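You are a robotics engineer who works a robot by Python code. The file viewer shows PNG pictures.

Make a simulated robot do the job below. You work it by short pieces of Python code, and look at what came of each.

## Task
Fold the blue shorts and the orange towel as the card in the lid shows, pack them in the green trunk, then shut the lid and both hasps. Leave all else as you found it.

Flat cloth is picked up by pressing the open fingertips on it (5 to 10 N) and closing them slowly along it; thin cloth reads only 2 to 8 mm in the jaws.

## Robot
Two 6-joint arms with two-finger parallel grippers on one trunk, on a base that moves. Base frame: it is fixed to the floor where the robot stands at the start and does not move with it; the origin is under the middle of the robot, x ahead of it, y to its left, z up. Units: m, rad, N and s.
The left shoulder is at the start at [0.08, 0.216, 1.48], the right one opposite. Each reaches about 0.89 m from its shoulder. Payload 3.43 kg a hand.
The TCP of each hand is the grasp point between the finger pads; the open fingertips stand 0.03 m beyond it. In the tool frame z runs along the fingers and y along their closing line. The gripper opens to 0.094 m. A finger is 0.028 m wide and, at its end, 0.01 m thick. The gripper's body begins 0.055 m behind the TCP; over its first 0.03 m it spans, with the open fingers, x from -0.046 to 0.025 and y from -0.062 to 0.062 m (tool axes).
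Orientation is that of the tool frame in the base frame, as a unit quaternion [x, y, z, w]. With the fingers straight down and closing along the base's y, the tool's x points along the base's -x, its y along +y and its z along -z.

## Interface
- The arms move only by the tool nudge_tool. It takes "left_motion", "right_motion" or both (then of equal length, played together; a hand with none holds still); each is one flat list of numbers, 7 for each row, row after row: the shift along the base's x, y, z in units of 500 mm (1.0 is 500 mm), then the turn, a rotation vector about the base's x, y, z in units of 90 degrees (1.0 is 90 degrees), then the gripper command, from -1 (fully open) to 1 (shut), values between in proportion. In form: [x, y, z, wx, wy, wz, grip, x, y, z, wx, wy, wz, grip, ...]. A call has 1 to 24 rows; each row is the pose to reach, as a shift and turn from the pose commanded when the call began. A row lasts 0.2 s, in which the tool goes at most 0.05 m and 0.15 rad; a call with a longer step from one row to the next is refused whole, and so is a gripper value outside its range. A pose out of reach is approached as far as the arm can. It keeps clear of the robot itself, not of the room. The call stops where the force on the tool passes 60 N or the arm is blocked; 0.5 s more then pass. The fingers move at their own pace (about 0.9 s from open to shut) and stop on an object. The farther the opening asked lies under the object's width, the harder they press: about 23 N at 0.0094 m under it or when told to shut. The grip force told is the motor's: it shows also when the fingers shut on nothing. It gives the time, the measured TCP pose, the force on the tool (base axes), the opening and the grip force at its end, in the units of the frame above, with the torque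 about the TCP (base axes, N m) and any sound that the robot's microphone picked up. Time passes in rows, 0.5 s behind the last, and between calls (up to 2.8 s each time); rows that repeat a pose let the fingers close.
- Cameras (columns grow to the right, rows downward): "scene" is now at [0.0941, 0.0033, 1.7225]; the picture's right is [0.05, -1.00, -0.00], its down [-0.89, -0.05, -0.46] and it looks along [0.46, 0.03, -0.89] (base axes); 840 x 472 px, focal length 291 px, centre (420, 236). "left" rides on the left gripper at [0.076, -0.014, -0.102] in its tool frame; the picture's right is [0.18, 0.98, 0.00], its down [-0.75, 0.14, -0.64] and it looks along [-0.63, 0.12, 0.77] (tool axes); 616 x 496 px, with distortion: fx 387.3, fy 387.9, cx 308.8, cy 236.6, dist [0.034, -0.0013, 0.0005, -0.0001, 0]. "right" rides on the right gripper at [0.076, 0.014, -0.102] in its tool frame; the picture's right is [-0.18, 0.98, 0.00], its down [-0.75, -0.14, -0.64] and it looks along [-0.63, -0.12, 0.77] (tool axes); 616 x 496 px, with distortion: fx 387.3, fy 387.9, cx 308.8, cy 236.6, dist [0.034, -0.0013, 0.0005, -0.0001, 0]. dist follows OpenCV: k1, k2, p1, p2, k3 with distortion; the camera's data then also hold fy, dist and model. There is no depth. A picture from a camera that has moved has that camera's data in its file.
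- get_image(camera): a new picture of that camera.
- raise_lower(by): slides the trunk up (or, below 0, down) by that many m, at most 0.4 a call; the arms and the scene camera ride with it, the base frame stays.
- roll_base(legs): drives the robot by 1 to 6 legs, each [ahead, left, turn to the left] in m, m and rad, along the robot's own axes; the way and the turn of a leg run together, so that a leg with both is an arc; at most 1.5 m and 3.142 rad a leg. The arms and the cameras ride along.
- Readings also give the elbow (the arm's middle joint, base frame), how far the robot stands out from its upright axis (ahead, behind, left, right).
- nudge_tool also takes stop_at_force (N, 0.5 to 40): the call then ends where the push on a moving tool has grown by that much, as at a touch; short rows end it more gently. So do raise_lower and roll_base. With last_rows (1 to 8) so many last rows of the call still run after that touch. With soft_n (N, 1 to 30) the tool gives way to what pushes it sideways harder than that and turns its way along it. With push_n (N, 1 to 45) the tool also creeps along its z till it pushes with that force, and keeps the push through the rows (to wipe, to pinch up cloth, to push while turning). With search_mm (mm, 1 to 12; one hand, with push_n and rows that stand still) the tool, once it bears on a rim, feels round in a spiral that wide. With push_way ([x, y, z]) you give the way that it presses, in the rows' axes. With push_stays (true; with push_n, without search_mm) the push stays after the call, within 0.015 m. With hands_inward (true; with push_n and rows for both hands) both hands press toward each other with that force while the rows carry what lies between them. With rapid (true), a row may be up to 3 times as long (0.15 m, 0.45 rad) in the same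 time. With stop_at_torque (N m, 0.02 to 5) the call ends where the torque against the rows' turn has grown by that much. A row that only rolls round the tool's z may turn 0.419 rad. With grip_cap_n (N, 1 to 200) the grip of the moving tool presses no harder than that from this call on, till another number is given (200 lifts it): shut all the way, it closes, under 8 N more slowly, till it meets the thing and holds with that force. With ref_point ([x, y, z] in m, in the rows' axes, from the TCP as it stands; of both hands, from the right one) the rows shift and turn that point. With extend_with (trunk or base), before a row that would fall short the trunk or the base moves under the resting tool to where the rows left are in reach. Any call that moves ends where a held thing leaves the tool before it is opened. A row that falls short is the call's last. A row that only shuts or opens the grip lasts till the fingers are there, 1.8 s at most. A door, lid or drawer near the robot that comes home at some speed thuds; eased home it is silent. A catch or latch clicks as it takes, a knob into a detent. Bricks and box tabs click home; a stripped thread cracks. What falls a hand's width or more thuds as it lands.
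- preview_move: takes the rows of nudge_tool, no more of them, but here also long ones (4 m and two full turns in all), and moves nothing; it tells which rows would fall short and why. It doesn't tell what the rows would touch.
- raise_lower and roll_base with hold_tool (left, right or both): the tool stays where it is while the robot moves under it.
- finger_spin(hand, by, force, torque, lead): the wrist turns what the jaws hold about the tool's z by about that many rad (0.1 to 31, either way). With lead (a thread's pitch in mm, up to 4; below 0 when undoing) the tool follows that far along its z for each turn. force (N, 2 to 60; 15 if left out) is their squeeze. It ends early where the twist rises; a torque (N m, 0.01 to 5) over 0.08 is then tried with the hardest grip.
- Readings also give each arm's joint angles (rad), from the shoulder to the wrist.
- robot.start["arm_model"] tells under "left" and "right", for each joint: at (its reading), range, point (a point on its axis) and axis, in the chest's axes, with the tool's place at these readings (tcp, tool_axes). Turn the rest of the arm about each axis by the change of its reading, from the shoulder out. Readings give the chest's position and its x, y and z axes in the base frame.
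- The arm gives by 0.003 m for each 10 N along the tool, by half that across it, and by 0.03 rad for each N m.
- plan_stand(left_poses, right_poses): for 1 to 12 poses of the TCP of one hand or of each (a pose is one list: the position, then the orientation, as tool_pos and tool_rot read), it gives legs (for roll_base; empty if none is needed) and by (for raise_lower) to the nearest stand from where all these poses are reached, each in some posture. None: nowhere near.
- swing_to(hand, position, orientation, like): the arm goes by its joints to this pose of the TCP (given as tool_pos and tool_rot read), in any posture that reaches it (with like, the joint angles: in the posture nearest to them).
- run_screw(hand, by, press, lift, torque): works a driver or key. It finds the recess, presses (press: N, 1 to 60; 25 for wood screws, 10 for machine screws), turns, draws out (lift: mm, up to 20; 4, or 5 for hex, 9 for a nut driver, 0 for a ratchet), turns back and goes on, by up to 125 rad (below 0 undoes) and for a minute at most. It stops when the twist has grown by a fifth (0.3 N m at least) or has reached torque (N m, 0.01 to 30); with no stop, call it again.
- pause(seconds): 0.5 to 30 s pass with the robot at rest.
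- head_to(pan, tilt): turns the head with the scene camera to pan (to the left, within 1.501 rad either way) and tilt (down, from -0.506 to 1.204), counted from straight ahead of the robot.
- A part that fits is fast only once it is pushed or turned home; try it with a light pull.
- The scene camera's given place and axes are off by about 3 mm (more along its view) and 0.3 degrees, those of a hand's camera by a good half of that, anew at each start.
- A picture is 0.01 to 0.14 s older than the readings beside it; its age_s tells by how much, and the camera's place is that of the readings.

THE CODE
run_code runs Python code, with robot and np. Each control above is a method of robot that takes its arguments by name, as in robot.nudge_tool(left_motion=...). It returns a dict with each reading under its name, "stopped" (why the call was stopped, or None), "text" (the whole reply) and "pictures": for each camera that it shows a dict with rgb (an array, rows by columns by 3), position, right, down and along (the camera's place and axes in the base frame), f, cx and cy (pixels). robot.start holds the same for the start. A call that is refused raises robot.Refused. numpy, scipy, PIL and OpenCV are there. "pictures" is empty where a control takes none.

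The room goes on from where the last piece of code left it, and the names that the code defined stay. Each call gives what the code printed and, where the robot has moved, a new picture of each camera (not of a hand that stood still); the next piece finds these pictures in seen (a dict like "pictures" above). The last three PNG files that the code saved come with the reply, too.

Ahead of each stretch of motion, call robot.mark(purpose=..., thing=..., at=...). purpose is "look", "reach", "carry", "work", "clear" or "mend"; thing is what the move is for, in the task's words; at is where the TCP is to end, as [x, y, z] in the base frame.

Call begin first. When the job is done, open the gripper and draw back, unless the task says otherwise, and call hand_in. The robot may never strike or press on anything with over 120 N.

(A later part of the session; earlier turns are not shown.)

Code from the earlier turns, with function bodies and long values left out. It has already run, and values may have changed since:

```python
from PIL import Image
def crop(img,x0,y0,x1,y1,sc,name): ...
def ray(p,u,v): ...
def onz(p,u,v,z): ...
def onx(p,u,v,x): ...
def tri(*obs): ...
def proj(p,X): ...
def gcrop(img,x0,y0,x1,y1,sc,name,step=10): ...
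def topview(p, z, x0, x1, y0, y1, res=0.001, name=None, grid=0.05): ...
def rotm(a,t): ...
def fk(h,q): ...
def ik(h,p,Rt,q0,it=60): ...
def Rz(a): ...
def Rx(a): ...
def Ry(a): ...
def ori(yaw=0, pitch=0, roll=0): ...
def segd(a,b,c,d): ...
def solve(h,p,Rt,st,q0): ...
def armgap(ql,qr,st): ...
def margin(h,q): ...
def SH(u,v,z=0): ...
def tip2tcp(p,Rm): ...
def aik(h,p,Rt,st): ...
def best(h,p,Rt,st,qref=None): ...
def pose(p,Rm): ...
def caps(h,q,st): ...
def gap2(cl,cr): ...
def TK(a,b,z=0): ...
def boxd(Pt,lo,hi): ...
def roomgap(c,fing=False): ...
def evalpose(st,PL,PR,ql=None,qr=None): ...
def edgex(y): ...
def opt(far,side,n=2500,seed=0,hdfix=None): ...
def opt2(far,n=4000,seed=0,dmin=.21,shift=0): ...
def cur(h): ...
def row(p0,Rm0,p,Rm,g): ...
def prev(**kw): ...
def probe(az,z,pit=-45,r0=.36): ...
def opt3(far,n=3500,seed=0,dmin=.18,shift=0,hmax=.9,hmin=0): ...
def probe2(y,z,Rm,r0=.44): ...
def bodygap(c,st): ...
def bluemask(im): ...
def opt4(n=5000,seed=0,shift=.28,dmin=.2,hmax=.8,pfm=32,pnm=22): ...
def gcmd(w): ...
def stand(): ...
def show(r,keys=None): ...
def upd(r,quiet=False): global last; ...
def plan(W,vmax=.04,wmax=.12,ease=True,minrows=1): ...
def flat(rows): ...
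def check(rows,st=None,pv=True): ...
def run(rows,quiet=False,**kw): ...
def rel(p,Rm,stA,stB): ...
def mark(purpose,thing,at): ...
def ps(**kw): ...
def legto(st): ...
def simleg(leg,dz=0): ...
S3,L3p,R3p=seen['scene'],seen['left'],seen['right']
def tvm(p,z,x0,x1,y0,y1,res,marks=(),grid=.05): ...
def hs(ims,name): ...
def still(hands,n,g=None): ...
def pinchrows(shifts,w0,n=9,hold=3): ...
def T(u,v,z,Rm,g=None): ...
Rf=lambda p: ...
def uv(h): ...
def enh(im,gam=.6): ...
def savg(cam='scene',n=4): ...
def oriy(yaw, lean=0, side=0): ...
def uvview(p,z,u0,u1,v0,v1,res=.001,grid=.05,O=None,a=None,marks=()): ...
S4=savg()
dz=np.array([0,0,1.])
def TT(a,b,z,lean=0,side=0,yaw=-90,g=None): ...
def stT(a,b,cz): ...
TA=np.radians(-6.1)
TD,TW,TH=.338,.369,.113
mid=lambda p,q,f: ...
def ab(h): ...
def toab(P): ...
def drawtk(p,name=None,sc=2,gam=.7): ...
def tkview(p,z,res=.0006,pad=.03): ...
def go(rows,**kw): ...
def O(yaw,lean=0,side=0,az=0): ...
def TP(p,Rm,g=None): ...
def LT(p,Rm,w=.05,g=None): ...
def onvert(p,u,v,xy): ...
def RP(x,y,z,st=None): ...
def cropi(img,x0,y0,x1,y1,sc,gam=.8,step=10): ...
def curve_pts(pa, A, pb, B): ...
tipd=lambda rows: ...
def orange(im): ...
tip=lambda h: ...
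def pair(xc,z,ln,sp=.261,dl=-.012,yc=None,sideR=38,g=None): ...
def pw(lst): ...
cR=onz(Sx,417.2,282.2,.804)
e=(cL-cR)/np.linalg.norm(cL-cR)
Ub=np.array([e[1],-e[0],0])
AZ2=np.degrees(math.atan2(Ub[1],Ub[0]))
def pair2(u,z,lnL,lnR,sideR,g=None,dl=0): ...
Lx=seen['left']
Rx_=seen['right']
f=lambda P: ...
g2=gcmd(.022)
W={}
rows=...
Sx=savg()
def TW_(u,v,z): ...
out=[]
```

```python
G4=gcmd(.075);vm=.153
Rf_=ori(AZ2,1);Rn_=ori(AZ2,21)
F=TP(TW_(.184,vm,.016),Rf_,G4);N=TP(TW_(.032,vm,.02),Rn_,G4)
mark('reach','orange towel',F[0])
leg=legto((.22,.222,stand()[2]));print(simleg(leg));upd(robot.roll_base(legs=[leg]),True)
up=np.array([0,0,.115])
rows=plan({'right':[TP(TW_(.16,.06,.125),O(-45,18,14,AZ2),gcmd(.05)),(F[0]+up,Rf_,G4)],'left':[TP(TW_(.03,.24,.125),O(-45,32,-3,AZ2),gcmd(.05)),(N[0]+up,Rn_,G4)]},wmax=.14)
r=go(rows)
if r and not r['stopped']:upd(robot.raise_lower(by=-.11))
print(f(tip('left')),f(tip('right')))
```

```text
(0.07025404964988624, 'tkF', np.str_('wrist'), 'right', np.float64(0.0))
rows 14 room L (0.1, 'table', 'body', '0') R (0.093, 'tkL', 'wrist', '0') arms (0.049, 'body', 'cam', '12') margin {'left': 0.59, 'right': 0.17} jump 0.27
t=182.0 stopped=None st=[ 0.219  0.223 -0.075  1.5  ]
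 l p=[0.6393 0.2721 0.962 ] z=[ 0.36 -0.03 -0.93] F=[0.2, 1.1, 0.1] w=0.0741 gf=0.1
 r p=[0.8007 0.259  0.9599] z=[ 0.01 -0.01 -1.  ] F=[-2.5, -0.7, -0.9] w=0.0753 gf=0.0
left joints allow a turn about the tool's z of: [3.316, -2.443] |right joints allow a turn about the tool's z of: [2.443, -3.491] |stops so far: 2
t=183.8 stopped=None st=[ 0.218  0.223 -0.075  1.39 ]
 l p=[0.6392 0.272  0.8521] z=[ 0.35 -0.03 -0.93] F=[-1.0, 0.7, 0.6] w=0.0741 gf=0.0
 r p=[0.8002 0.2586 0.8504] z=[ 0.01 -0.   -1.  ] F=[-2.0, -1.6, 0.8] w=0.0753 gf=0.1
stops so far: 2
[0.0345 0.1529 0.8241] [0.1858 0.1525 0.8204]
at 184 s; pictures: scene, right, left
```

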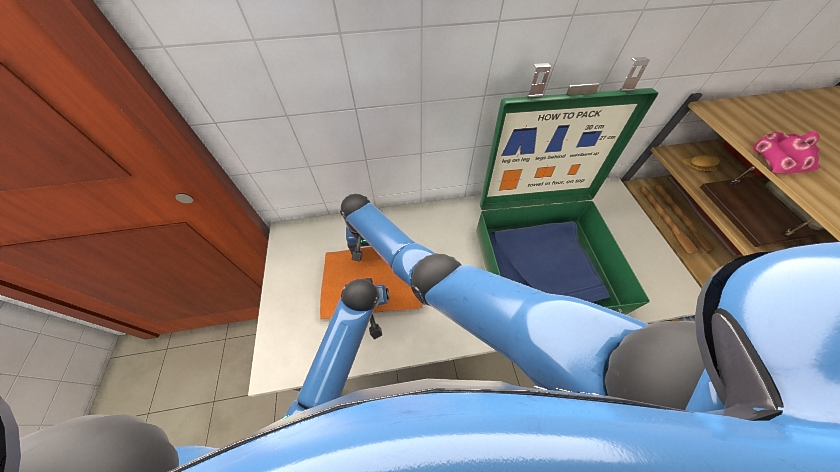

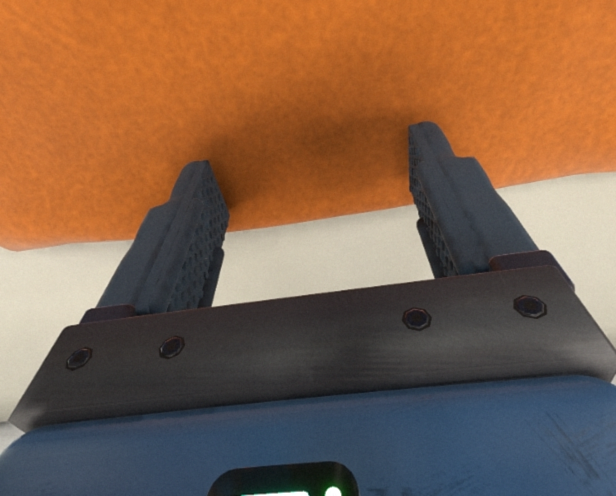

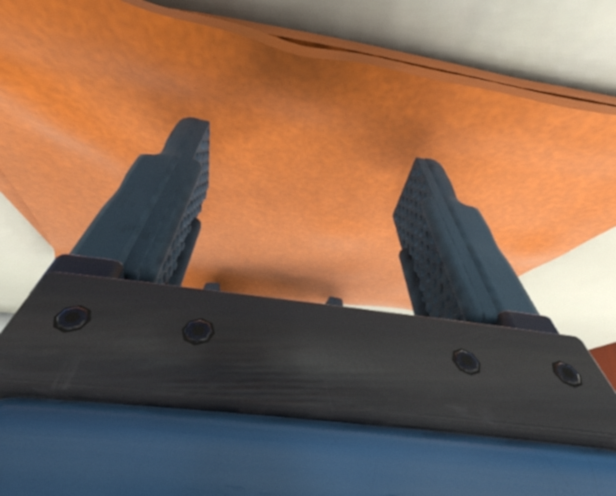

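```python
pl,Rl=cur('left');pr,Rr_=cur('right');n=12
gs=[G4]*8+[gcmd(.075*(1-i/n)) for i in range(1,n+1)]+[1.]*4
ds=[.006,.011]+[.012]*22
mark('work','orange towel',pr-dz*.013)
r=run({'left':[(pl-dz*d,Rl,g) for g,d in zip(gs,ds)],'right':[(pr-dz*d,Rr_,g) for g,d in zip(gs,ds)]},push_n=9,push_way=[0,0,-1]);print(f(tip('left')),f(tip('right')))
```

```text
t=191.9 stopped=None st=[ 0.216  0.222 -0.075  1.39 ]
 l p=[0.6395 0.2711 0.8388] z=[ 0.36 -0.04 -0.93] F=[1.9, 0.4, 10.6] w=0.0109 gf=20.5
 r p=[0.8008 0.2587 0.8371] z=[ 0.02  0.   -1.  ] F=[-2.2, -2.3, 9.0] w=0.0156 gf=23.5
left joints allow a turn about the tool's z of: [3.491, -2.443] |right joints allow a turn about the tool's z of: [2.443, -3.491] |stops so far: 2
[0.0351 0.1518 0.8108] [0.1865 0.1529 0.8071]
at 192 s; pictures: scene, right, left
```

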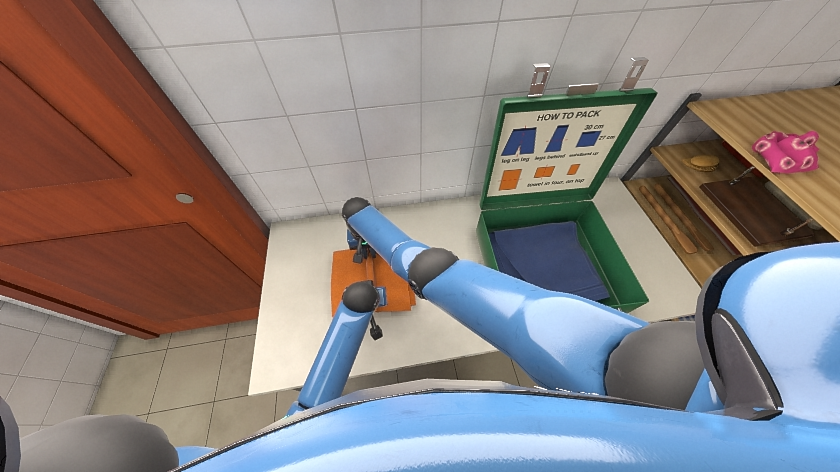

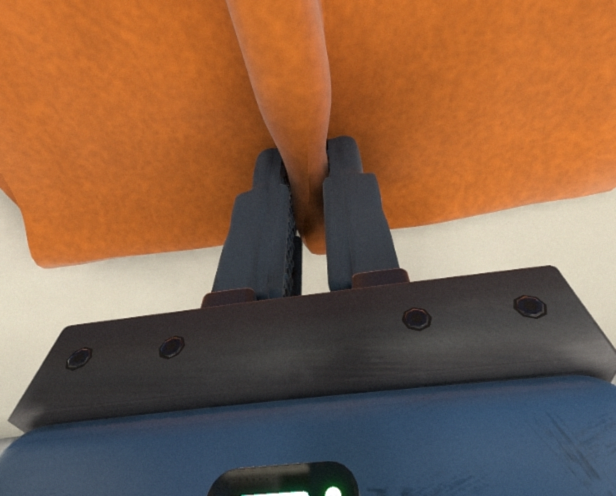

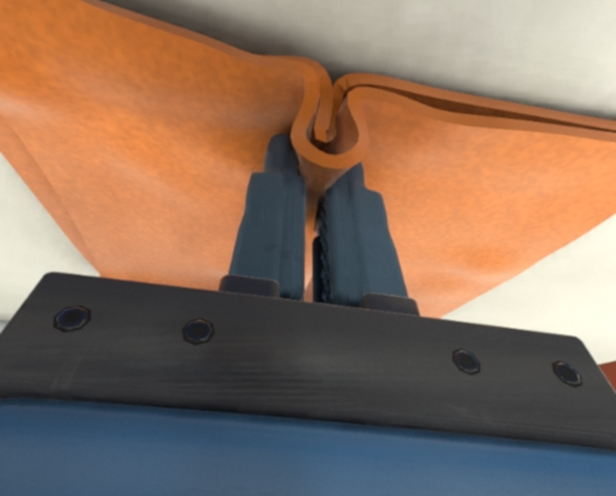

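```python
def TI(a,b,z,pit):
    Rm=ori(np.degrees(TA),pit);return TP(TK(a,b,z),Rm)
sp=float(np.linalg.norm(tip('left')-tip('right')));print(sp)
aF=.262;aN=aF-sp
mark('carry','orange towel',TI(aF,.245,.052,1)[0])
upd(robot.raise_lower(by=.11),True)
s=stand();stF=(.14,-.15,TA,s[3])
for b,z in((.085,.25),(.085,.15),(.245,.052)):
    ev,i=evalpose(stF,TI(aN,b,z+.004,21)[:2],TI(aF,b,z,3)[:2]);print(b,z,round(ev,3),i and (i['g'],i['a'],i['b'],i['bd'],i['m']))
a=rel(*TI(aN-.012,.07,.254,23)[:2],stF,s);b=rel(*TI(aF-.012,.07,.25,5)[:2],stF,s);print(a[0],b[0])
pl,Rl=cur('left');pr,Rr_=cur('right')
rows=plan({'left':[(pl+[0,-.005,.05],Rl,None),(a[0],a[1],None)],'right':[(pr+[0,-.005,.05],Rr_,None),(b[0],b[1],None)]},vmax=.03);print(tipd(rows))
r=go(rows)
```

```text
0.15149062349783432
0.085 0.25 0.01 ((np.float64(0.009617777169493559), np.str_('wrist'), np.str_('fore')), (0.2128144842888793, 'lid', np.str_('body')), (0.028586490191821384, 'lid', np.str_('body')), 0.042614395067789856, (np.float64(0.19560925819502573), np.float64(0.18960540396801218)))
0.085 0.15 0.021 ((np.float64(0.020924088478686848), np.str_('fore'), np.str_('fore')), (0.1155727840980525, 'tkL', np.str_('body')), (0.028593105258990142, 'lid', np.str_('body')), 0.04084563515938762, (np.float64(0.5088749568759974), np.float64(0.4341070818353121)))
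0.245 0.052 0.013 ((np.float64(0.012863066269207205), np.str_('fore'), np.str_('fore')), (0.023643320248909257, 'tkF', np.str_('cam')), (0.028600065154632842, 'lid', np.str_('body')), 0.03176641381170173, (np.float64(0.7278722712311625), np.float64(0.3000447309438403)))
[0.6385 0.2393 1.0816] [0.7986 0.2273 1.0799]
[0.151, 0.151, 0.151, 0.151, 0.152, 0.152, 0.152]
rows 7 room L (0.197, 'table', 'body', '0') R (0.16, 'wall', 'body', '1') arms (0.016, 'wrist', 'fore', '6') margin {'left': 0.23, 'right': 0.16} jump 0.16
t=196.4 stopped=None st=[ 0.219  0.223 -0.075  1.499]
 l p=[0.6376 0.2383 1.0819] z=[ 0.39 -0.03 -0.92] F=[-0.3, 1.6, -1.6] w=0.0101 gf=19.2
 r p=[0.7981 0.2269 1.0803] z=[ 0.09 -0.01 -1.  ] F=[-2.0, -1.1, 0.2] w=0.0144 gf=20.3
left joints allow a turn about the tool's z of: [3.316, -0.873] |right joints allow a turn about the tool's z of: [2.443, -3.491] |stops so far: 2
at 197 s; pictures: scene, right, left
```

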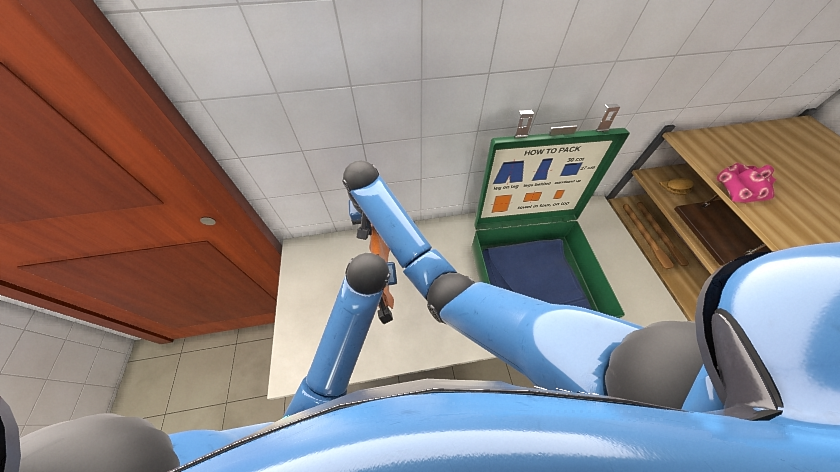

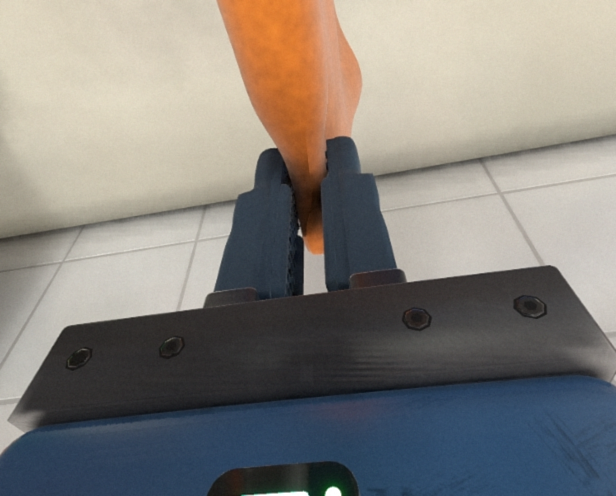

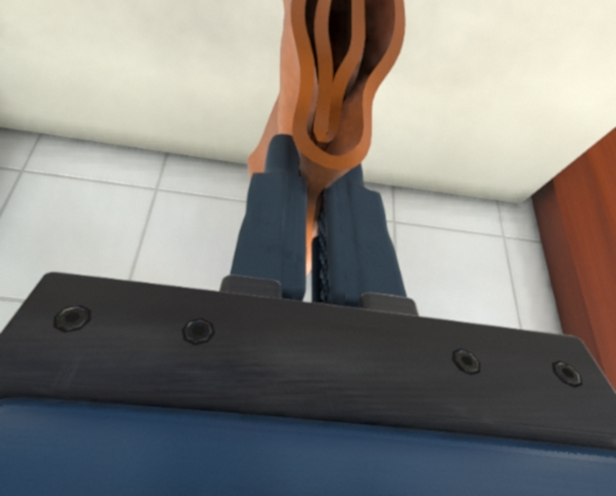

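```python
for hd_ in(TA,.0,.1,.2):
 for st in((.14,-.17,hd_,1.5),(.16,-.2,hd_,1.5),(.16,-.14,hd_,1.5)):
  o=[]
  for b,z in((.085,.25),(.085,.15),(.245,.052)):
    ev,i=evalpose(st,TI(aN,b,z+.004,22)[:2],TI(aF,b,z,3)[:2]);o.append((round(float(ev),3),)+((round(float(i['g'][0]),3),round(i['bd'],3),np.round(i['m'],2).tolist()) if i else ()))
  print(np.round(st,2),o)
```

```text
[ 0.14 -0.17 -0.11  1.5 ] [(0.018, 0.018, 0.044, [0.22, 0.21]), (0.031, 0.031, 0.045, [0.54, 0.37]), (0.021, 0.021, 0.024, [0.81, 0.28])]
[ 0.16 -0.2  -0.11  1.5 ] [(0.029, 0.029, 0.047, [0.22, 0.19]), (0.04, 0.04, 0.046, [0.55, 0.42]), (0.019, 0.019, 0.02, [0.78, 0.4])]
[ 0.16 -0.14 -0.11  1.5 ] [(0.009, 0.009, 0.036, [0.2, 0.14]), (0.02, 0.02, 0.039, [0.51, 0.44]), (0.004, 0.004, 0.023, [0.74, 0.45])]
[ 0.14 -0.17  0.    1.5 ] [(0.017, 0.017, 0.04, [0.23, 0.15]), (0.027, 0.027, 0.038, [0.54, 0.45]), (0.008, 0.008, 0.027, [0.7, 0.47])]
[ 0.16 -0.2   0.    1.5 ] [(0.028, 0.028, 0.041, [0.23, 0.14]), (0.038, 0.038, 0.041, [0.55, 0.43]), (0.011, 0.011, 0.012, [0.8, 0.59])]
[ 0.16 -0.14  0.    1.5 ] [(0.008, 0.008, 0.032, [0.21, 0.09]), (0.018, 0.018, 0.03, [0.52, 0.38]), (-0.006, -0.006, 0.027, [0.6, 0.63])]
[ 0.14 -0.17  0.1   1.5 ] [(0.015, 0.015, 0.032, [0.25, 0.1]), (0.025, 0.025, 0.033, [0.55, 0.4]), (-0.002, -0.002, 0.03, [0.57, 0.63])]
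[ 0.16 -0.2   0.1   1.5 ] [(0.023, 0.023, 0.035, [0.24, 0.09]), (0.036, 0.037, 0.036, [0.55, 0.38]), (0.003, 0.003, 0.01, [0.82, 0.61])]
[ 0.16 -0.14  0.1   1.5 ] [(0.006, 0.006, 0.025, [0.23, 0.05]), (0.016, 0.016, 0.025, [0.53, 0.34]), (-0.015, -0.015, 0.028, [0.47, 0.6])]
[ 0.14 -0.17  0.2   1.5 ] [(0.012, 0.012, 0.026, [0.26, 0.06]), (0.023, 0.023, 0.028, [0.57, 0.35]), (-0.01, -0.01, 0.031, [0.44, 0.6])]
[ 0.16 -0.2   0.2   1.5 ] [(0.015, 0.017, 0.032, [0.25, 0.05]), (0.029, 0.036, 0.029, [0.56, 0.34]), (-0.005, -0.005, 0.012, [0.7, 0.58])]
[ 0.16 -0.14  0.2   1.5 ] [(0.001, 0.001, 0.018, [0.25, 0.02]), (0.014, 0.014, 0.021, [0.55, 0.31]), (-0.022, -0.022, 0.024, [0.35, 0.58])]
at 197 s; pictures: none, as the robot has not moved
```

```python
leg=legto((.145,-.185,TA));print(leg,simleg(leg))
if simleg(leg)[0]>.02:upd(robot.roll_base(legs=[leg]))
print(ab('left'),ab('right'))
```

```text
[-0.03663324690493425, -0.41283672887650663, -0.031395828242738136] (0.025635885370324546, 'lid', np.str_('body'), 'right', np.float64(0.7000000000000001))
t=200.4 stopped=None st=[ 0.144 -0.186 -0.105  1.499]
 l p=[ 0.5635 -0.1826  1.082 ] z=[ 0.39 -0.04 -0.92] F=[-0.2, 1.4, -0.6] w=0.0101 gf=19.3
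 r p=[ 0.7239 -0.1988  1.0808] z=[ 0.09 -0.01 -1.  ] F=[0.5, -1.1, 0.5] w=0.0144 gf=20.2
stops so far: 2
[0.1066 0.105  0.2545] [0.2586 0.1042 0.2509]
at 201 s; pictures: scene, right, left
```

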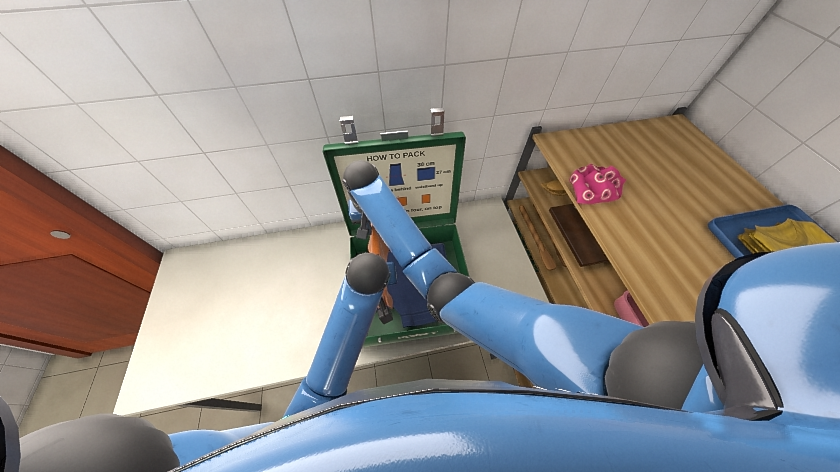

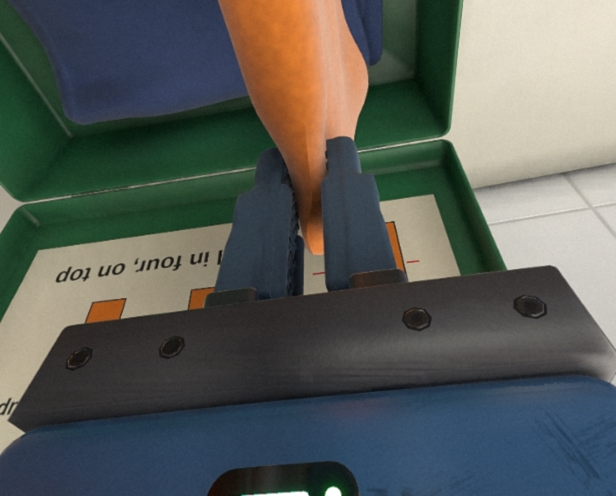

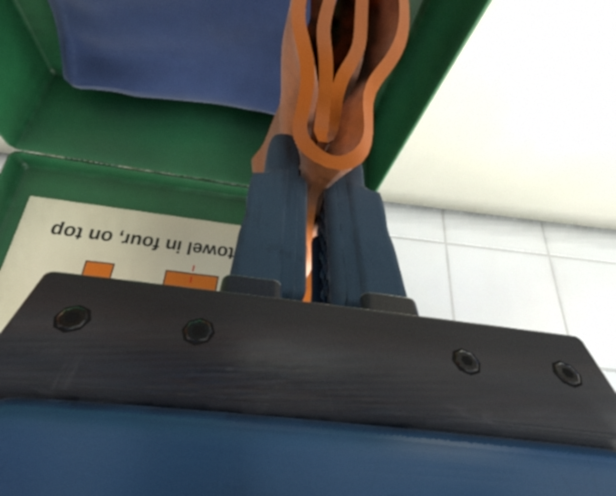

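```python
def TI(a,b,z,pit,roll=0,g=None):
    Rm=ori(np.degrees(TA),pit,roll);return TP(TK(a,b,z),Rm,g)
aF=.264;aN=aF-.152
wp=[(.098,.175,22,4,0),(.115,.143,22,4,3),(.18,.10,22,3,8),(.25,.056,21,2,14)]
rows=plan({'left':[TI(aN,b,z+.004,pn,ro) for b,z,pn,pf,ro in wp],'right':[TI(aF,b,z,pf,ro) for b,z,pn,pf,ro in wp]},vmax=.018)
r=go(rows);print(ab('left'),ab('right'))
```

```text
rows 17 room L (0.021, 'tkF', 'cam', '16') R (0.025, 'lid', 'body', '16') arms (0.004, 'fore', 'fore', '12') margin {'left': 0.26, 'right': 0.22} jump 0.11
NOT RUN: left hand would fall short: row 11, 12, 13, 14, 15, 16, 17 (row 11: the arm would meet the other arm; short by 0.012 m and 0.017 rad; another posture of the arm reaches the last pose; with extend_with the robot looks for a place from which the rows are in reach)
[0.1066 0.105  0.2545] [0.2586 0.1042 0.2509]
at 202 s; pictures: scene
```

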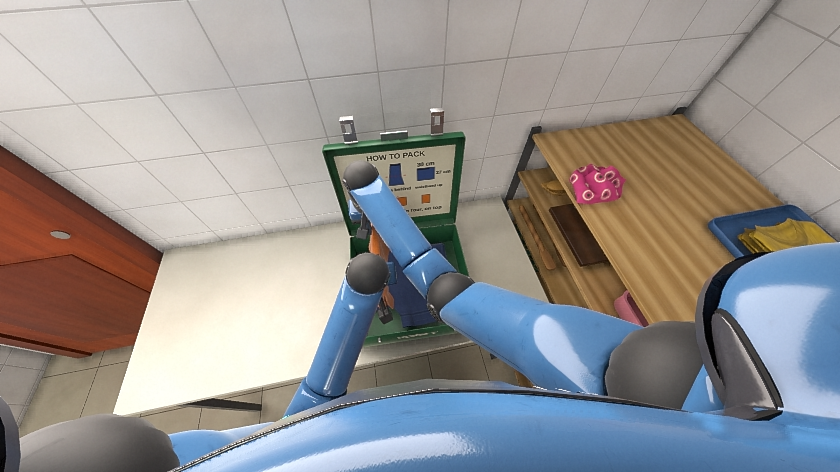

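```python
wp=[(.098,.175,22,4,0),(.115,.143,22,4,3),(.18,.10,22,3,7),(.245,.056,21,2,12)]
rows=plan({'left':[TI(aN,b,z+.004,pn,0) for b,z,pn,pf,ro in wp],'right':[TI(aF,b,z,pf,ro) for b,z,pn,pf,ro in wp]},vmax=.018)
r=go(rows);print(ab('left'),ab('right'))
```

```text
rows 17 room L (0.027, 'tkF', 'cam', '16') R (0.025, 'lid', 'body', '16') arms (0.017, 'wrist', 'fore', '0') margin {'left': 0.26, 'right': 0.22} jump 0.07
t=206.0 stopped=None st=[ 0.145 -0.184 -0.105  1.499]
 l p=[ 0.555  -0.3211  0.888 ] z=[ 0.36 -0.04 -0.93] F=[-1.2, 2.8, 1.0] w=0.0101 gf=20.1
 r p=[ 0.7149 -0.3442  0.8849] z=[ 0.06  0.2  -0.98] F=[-2.0, -0.3, -1.3] w=0.0144 gf=20.1
left joints allow a turn about the tool's z of: [3.84, -2.094] |right joints allow a turn about the tool's z of: [2.793, -2.967] |stops so far: 2
[0.1118 0.2438 0.06  ] [0.2636 0.2436 0.0556]
at 206 s; pictures: scene, right, left
```

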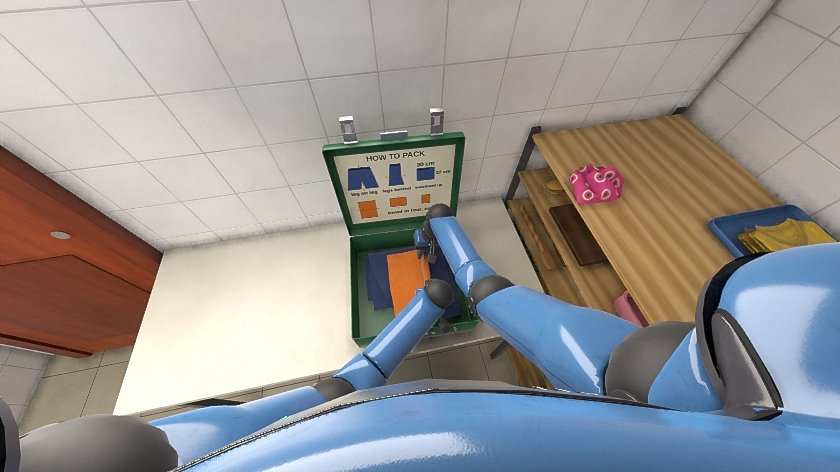

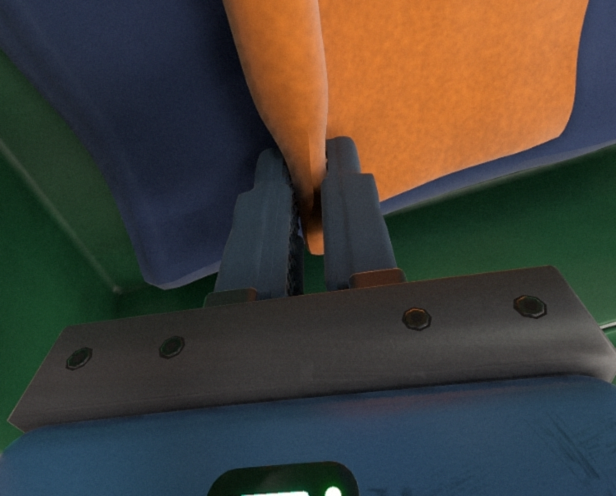

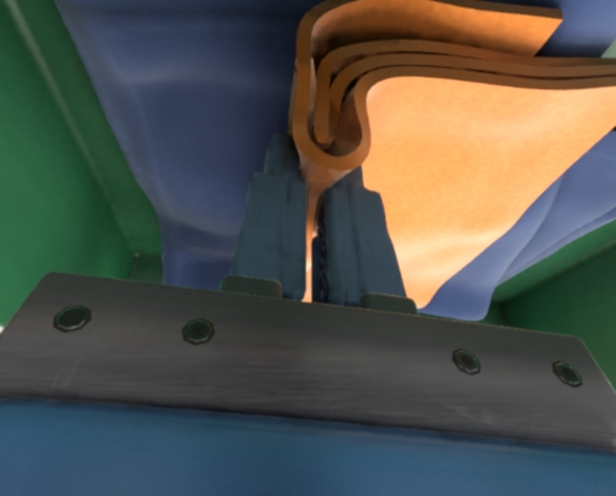

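```python
g5=gcmd(.042)
wp=[(.262,.058,12,g5),(.28,.068,12,g5),(.28,.11,12,g5)]
rows=plan({'left':[TI(aN,b,z+.004,21,-2,g) for b,z,ro,g in wp]+[TI(aN+.005,.22,.19,20,-3,g5)],'right':[TI(aF,b,z,2,ro,g) for b,z,ro,g in wp]+[TI(aF-.02,.31,.19,8,10,g5)]},vmax=.018)
rows={h:[(cur(h)[0],cur(h)[1],gcmd(.028))]+[(p,Rm,g5) for p,Rm,g in rows[h]] for h in rows}
mark('clear','orange towel',rows['right'][-1][0])
r=go(rows)
```

```text
rows 13 room L (0.027, 'tkF', 'cam', '0') R (0.022, 'tkR', 'body', '2') arms (-0.006, 'fore', 'fore', '6') margin {'left': 0.4, 'right': 0.29} jump 0.09
NOT RUN: left hand would fall short: row 5, 6, 7, 8 (row 5: the arm would meet the other arm; short by 0.012 m and 0.0 rad; another posture of the arm reaches the last pose; with extend_with the robot looks for a place from which the rows are in reach)
at 206 s; pictures: scene
```

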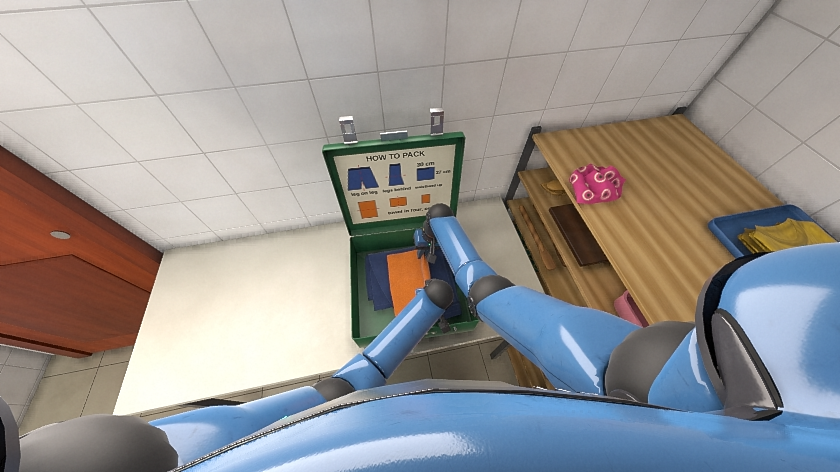

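```python
wp=[(.262,.058,12,-5),(.28,.068,12,-11),(.275,.11,12,-11)]
rows=plan({'left':[TI(aN,b,z+.004,21,rl,g5) for b,z,ro,rl in wp]+[TI(aN,.17,.2,22,-8,g5),TI(aN-.02,-.06,.23,25,-5,g5)],
           'right':[TI(aF,b,z,2,ro,g5) for b,z,ro,rl in wp]+[TI(aF-.025,.30,.2,8,10,g5),TI(aF-.07,.35,.33,28,10,g5)]},vmax=.024)
rows={h:[(cur(h)[0],cur(h)[1],gcmd(.028)),(cur(h)[0],cur(h)[1],gcmd(.036))]+[(p,Rm,g5) for p,Rm,g in rows[h]] for h in rows}
mark('clear','orange towel',rows['right'][-1][0])
r=go(rows)
Sx=savg();crop(enh(Sx['rgb'],.6),345,235,490,345,8,'a.png');hs([tkview(Sx,.84)],'b.png')
```

```text
rows 23 room L (0.027, 'tkF', 'cam', '0') R (0.02, 'tkR', 'body', '3') arms (0.03, 'fore', 'fore', '0') margin {'left': 0.27, 'right': 0.17} jump 0.1
t=216.2 stopped=None st=[ 0.145 -0.184 -0.105  1.499]
 l p=[ 0.5661 -0.0145  1.0567] z=[ 0.41 -0.13 -0.9 ] F=[-0.7, 0.9, 0.4] w=0.0421 gf=0.0
 r p=[ 0.622  -0.4401  1.1561] z=[ 0.48  0.11 -0.87] F=[-1.7, -1.3, -1.8] w=0.0421 gf=0.1
left joints allow a turn about the tool's z of: [2.967, -2.967] |right joints allow a turn about the tool's z of: [2.793, -2.967] |stops so far: 2
at 216 s; pictures: scene, right, left, a.png, b.png
```

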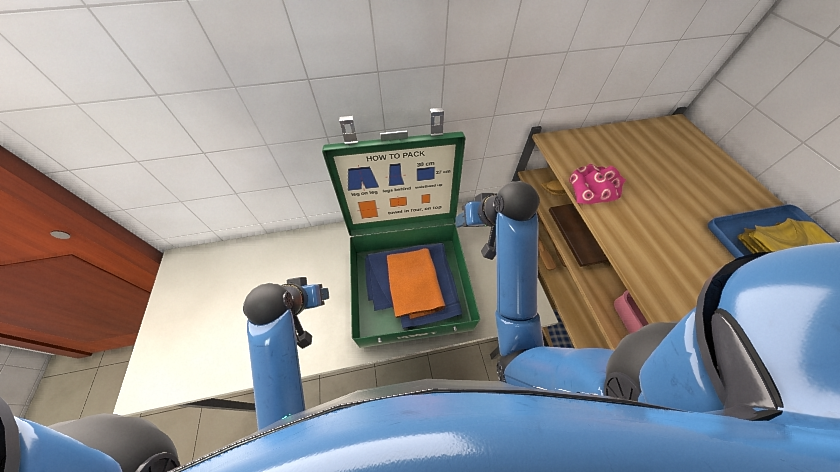

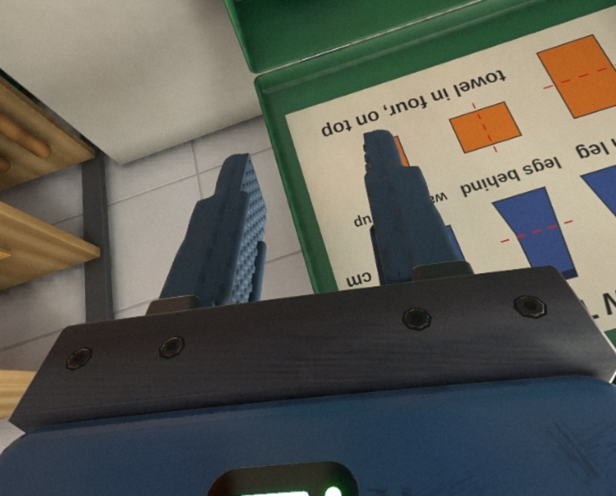

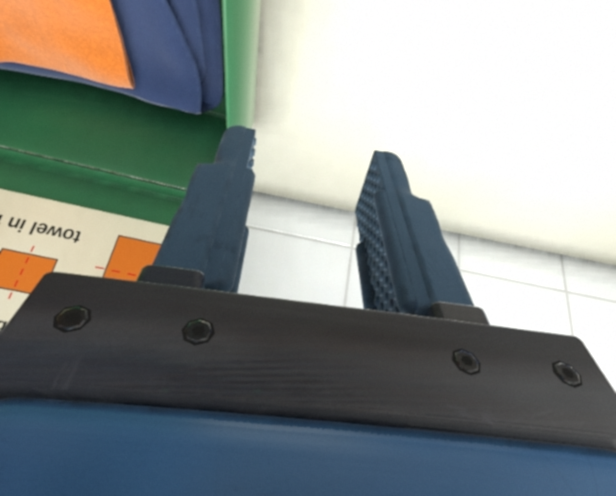

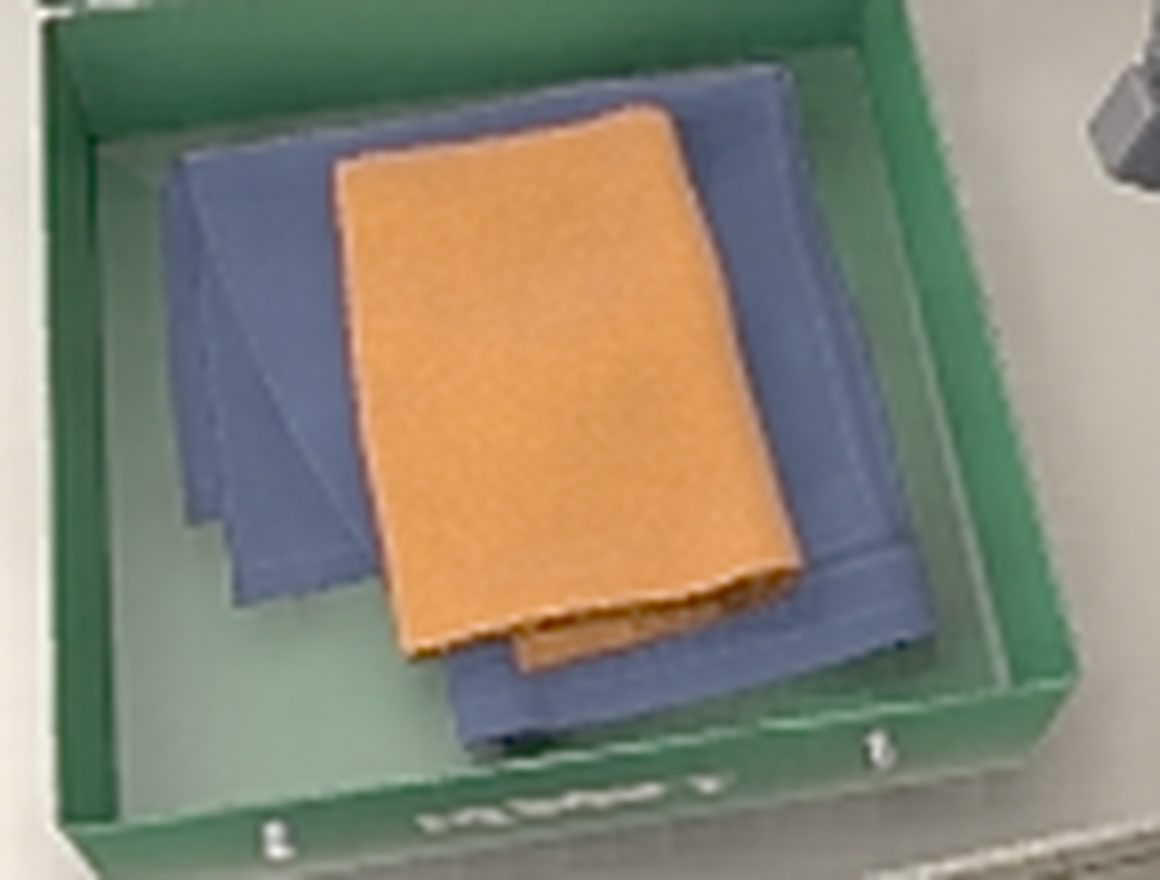

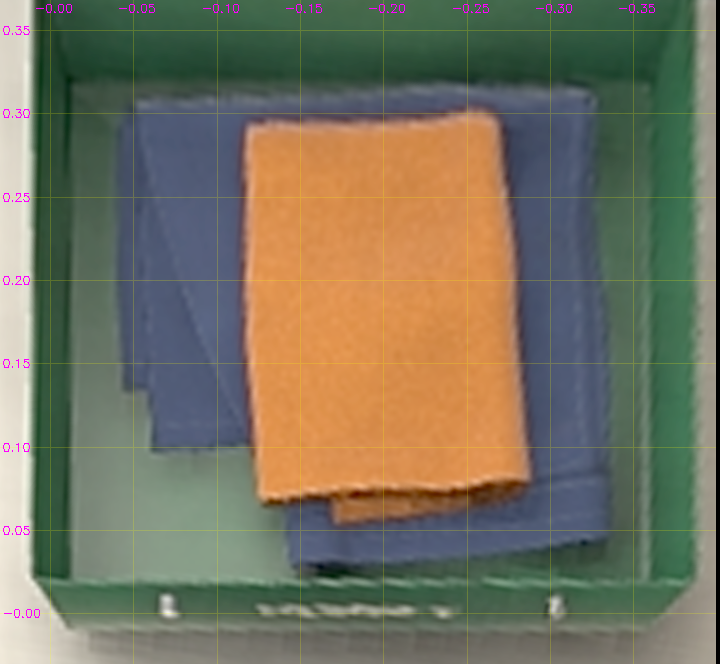

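```python
S10=Sx
A_=cropi(S10['rgb'],315,95,475,165,8);B_=cropi(S4['rgb'],465,12,665,90,7)
Image.fromarray(A_).save('a.png');Image.fromarray(B_).save('b.png')
Image.fromarray(cropi(S3['rgb'],630,110,840,230,6)).save('c.png')
```

```text
at 216 s; pictures: a.png, b.png, c.png
```

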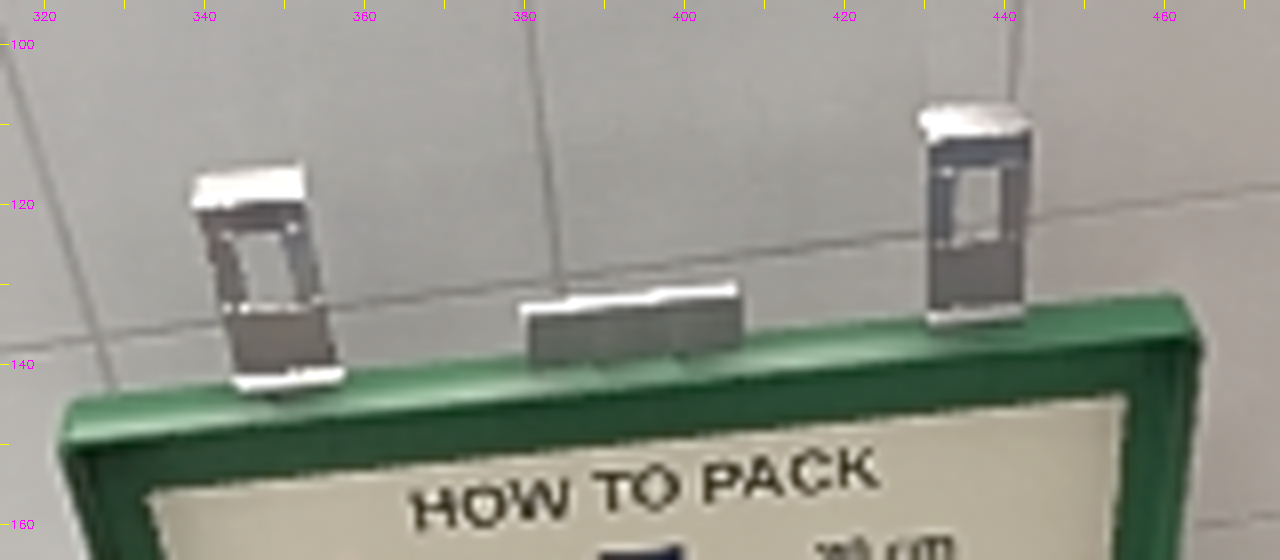

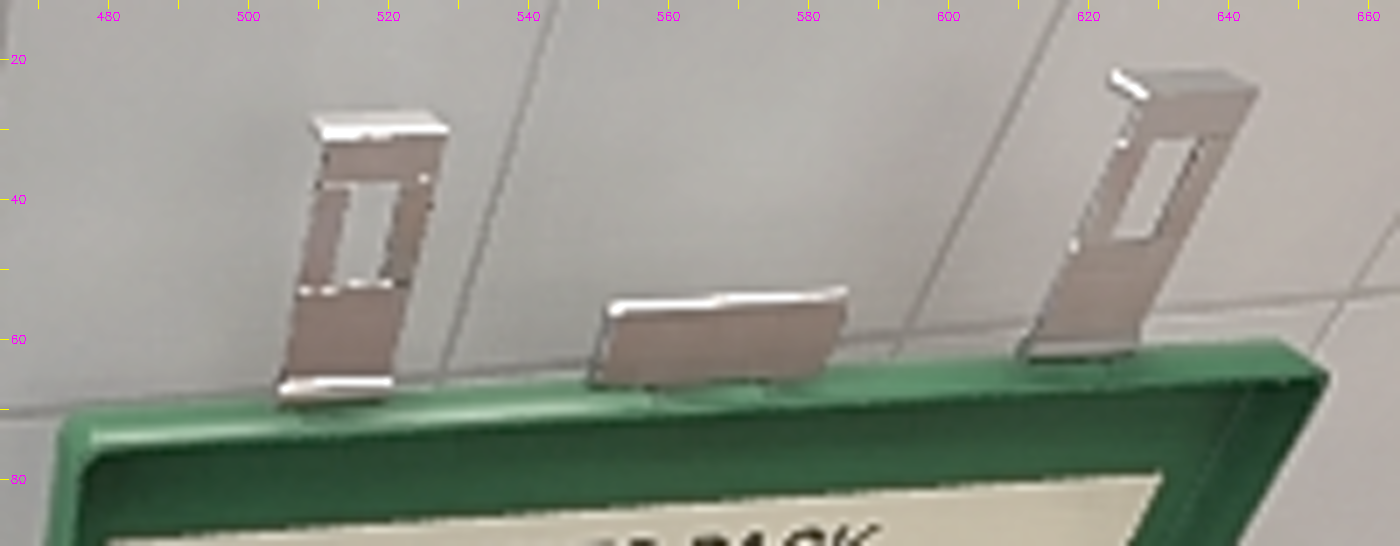

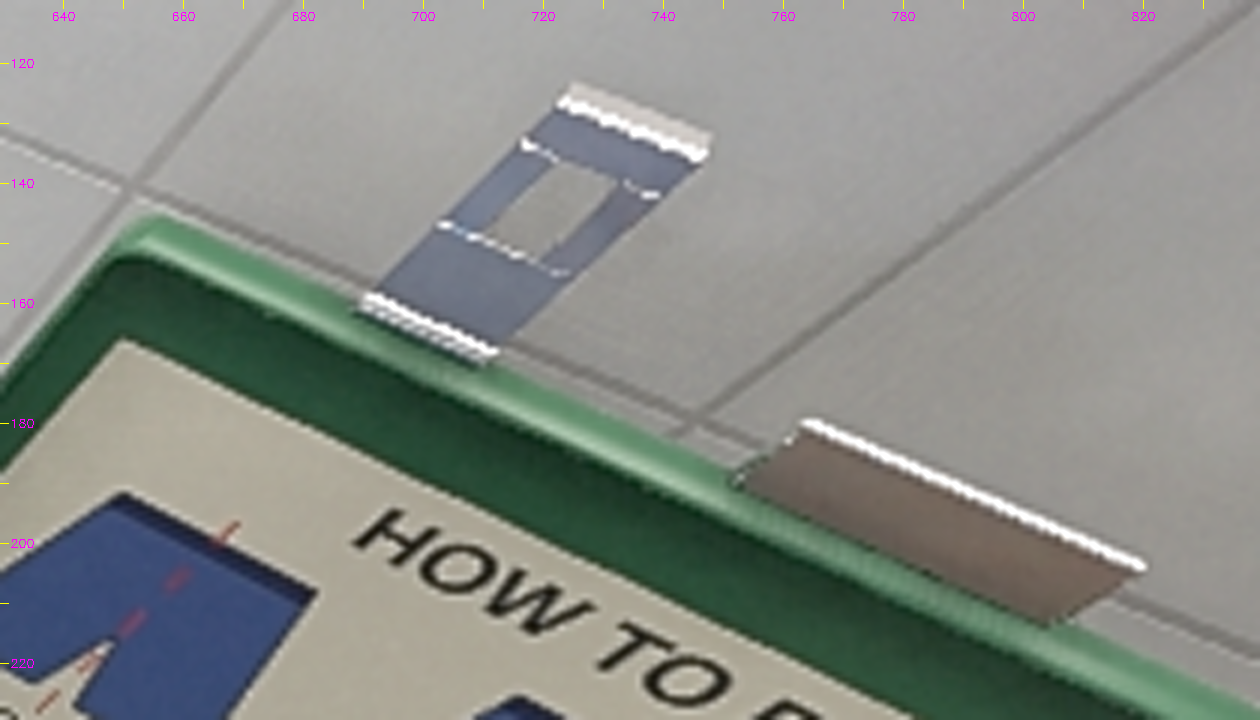

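```python
import inspect
pts={'tabTL':[(379.5,133),(551.5,55.5),(763,180)],'tabTR':[(406.5,130.3),(585.5,53),(820,204)],'tabBL':[(380.5,139.5),(549,66),(752,190)],
'hLl':[(343.5,142.3),(504.5,67),(690,159.5)],'hLr':[(357.3,141),(520.5,66),(712,168.5)],'tLl':[(338.7,120),(510.5,31),(722.5,126.5)],'tLr':[(352.5,119),(528.5,30),(747,135.5)],
'hRl':[(430.3,134.3),(611,61.5)],'hRr':[(442.5,133.5),(627,61)],'tRl':[(430.3,111.5),(628,25)],'tRr':[(443.3,110.3),(644,24.5)],'rimL':[(322,149.5),(475.5,77),(647,152)],'rimR':[(464.5,137.5),(654,65.5)]}
for k,v in pts.items():
    r=tri(*[(s,u,w) for s,(u,w) in zip([S10,S4,S3],v)])
    print(k,r)
```

```text
tabTL (array([ 0.859 , -0.2616,  1.2742]), [0.00035101614165707897, 0.0005202438885000624, 0.000815976695292675])
tabTR (array([ 0.8513, -0.3294,  1.2753]), [0.0005327262754916847, 0.0008428599080390194, 0.0011274359106305297])
tabBL (array([ 0.8553, -0.262 ,  1.2565]), [0.0010258705007902722, 0.0006726316060595319, 0.0016635998415075015])
hLl (array([ 0.8621, -0.1695,  1.2616]), [0.0007068504413994525, 0.00030316228417939686, 0.000987712329687173])
hLr (array([ 0.8619, -0.2031,  1.2599]), [0.00044289548986615546, 0.00029631676120940527, 0.0004639901390311757])
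tLl (array([ 0.8742, -0.1713,  1.318 ]), [0.0006514667187931506, 0.0005680943116153034, 0.0006918483195905307])
tLr (array([ 0.8688, -0.203 ,  1.3191]), [0.0010949836525416293, 0.00028653820955101003, 0.0010120426264783988])
hRl (array([ 0.8429, -0.3896,  1.2573]), [9.348164297621338e-05, 9.348164297641789e-05])
hRr (array([ 0.8365, -0.4206,  1.2582]), [0.00013391594257655432, 0.00013391594257618423])
tRl (array([ 0.8479, -0.3892,  1.3192]), [0.00022916449375508718, 0.00022916449375522715])
tRr (array([ 0.8457, -0.4215,  1.3183]), [0.0003652261191198389, 0.00036522611912000993])
rimL (array([ 0.8641, -0.1125,  1.2474]), [0.002040084297515574, 0.0009298297089042777, 0.0026000740781214086])
rimR (array([ 0.8183, -0.4748,  1.2508]), [0.0015548657066041733, 0.001554865706603804])
at 216 s; pictures: none, as the robot has not moved
```

```python
PT={}
for k,v in pts.items():
    PT[k]=tri(*[(s,u,w) for s,(u,w) in zip([S10,S4,S3],v)])[0]
    q=toab(PT[k]);print(k,q.round(4),'r',round(np.hypot(q[0]-TD,q[2]-TH),4),'ang',round(np.degrees(np.arctan2(q[2]-TH,-(q[0]-TD))),1))
S11=savg('scene',6)
from PIL import Image
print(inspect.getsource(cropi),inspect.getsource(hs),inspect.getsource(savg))
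Image.fromarray(np.uint8(S11['rgb'])).resize((1680,944),Image.LANCZOS).save('s11.png')
hs([cropi(S11['rgb'],300,90,490,230,5)],'s11c.png')
hs([cropi(S3['rgb'],620,100,840,300,5)],'s3c.png')
```

```text
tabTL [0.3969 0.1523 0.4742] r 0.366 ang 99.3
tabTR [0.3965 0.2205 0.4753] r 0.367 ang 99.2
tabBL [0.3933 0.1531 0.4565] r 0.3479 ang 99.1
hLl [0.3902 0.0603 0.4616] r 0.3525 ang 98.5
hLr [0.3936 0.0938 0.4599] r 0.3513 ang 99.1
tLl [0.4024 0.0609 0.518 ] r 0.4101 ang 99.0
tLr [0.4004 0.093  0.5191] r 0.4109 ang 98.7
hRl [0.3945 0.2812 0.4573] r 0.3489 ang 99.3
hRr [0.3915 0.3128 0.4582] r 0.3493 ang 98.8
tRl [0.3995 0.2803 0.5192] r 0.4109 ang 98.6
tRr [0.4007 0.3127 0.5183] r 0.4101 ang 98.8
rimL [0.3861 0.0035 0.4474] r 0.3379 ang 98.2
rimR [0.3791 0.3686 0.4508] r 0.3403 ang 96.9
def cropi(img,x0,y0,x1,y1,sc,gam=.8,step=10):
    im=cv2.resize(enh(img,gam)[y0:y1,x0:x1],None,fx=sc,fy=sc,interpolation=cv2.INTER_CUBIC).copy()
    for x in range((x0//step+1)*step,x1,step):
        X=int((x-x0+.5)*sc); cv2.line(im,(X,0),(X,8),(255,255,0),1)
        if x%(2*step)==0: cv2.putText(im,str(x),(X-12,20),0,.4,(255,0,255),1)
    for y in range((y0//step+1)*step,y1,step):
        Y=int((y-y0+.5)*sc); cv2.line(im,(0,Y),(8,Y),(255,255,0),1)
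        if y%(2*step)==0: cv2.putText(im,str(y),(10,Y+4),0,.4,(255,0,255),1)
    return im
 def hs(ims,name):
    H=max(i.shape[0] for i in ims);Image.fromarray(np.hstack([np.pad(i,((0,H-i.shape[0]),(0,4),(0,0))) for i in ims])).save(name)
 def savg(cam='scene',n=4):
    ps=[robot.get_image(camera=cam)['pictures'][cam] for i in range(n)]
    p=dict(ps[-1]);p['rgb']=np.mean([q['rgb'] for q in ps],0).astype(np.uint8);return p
at 216 s; pictures: s11.png, s11c.png, s3c.png
```

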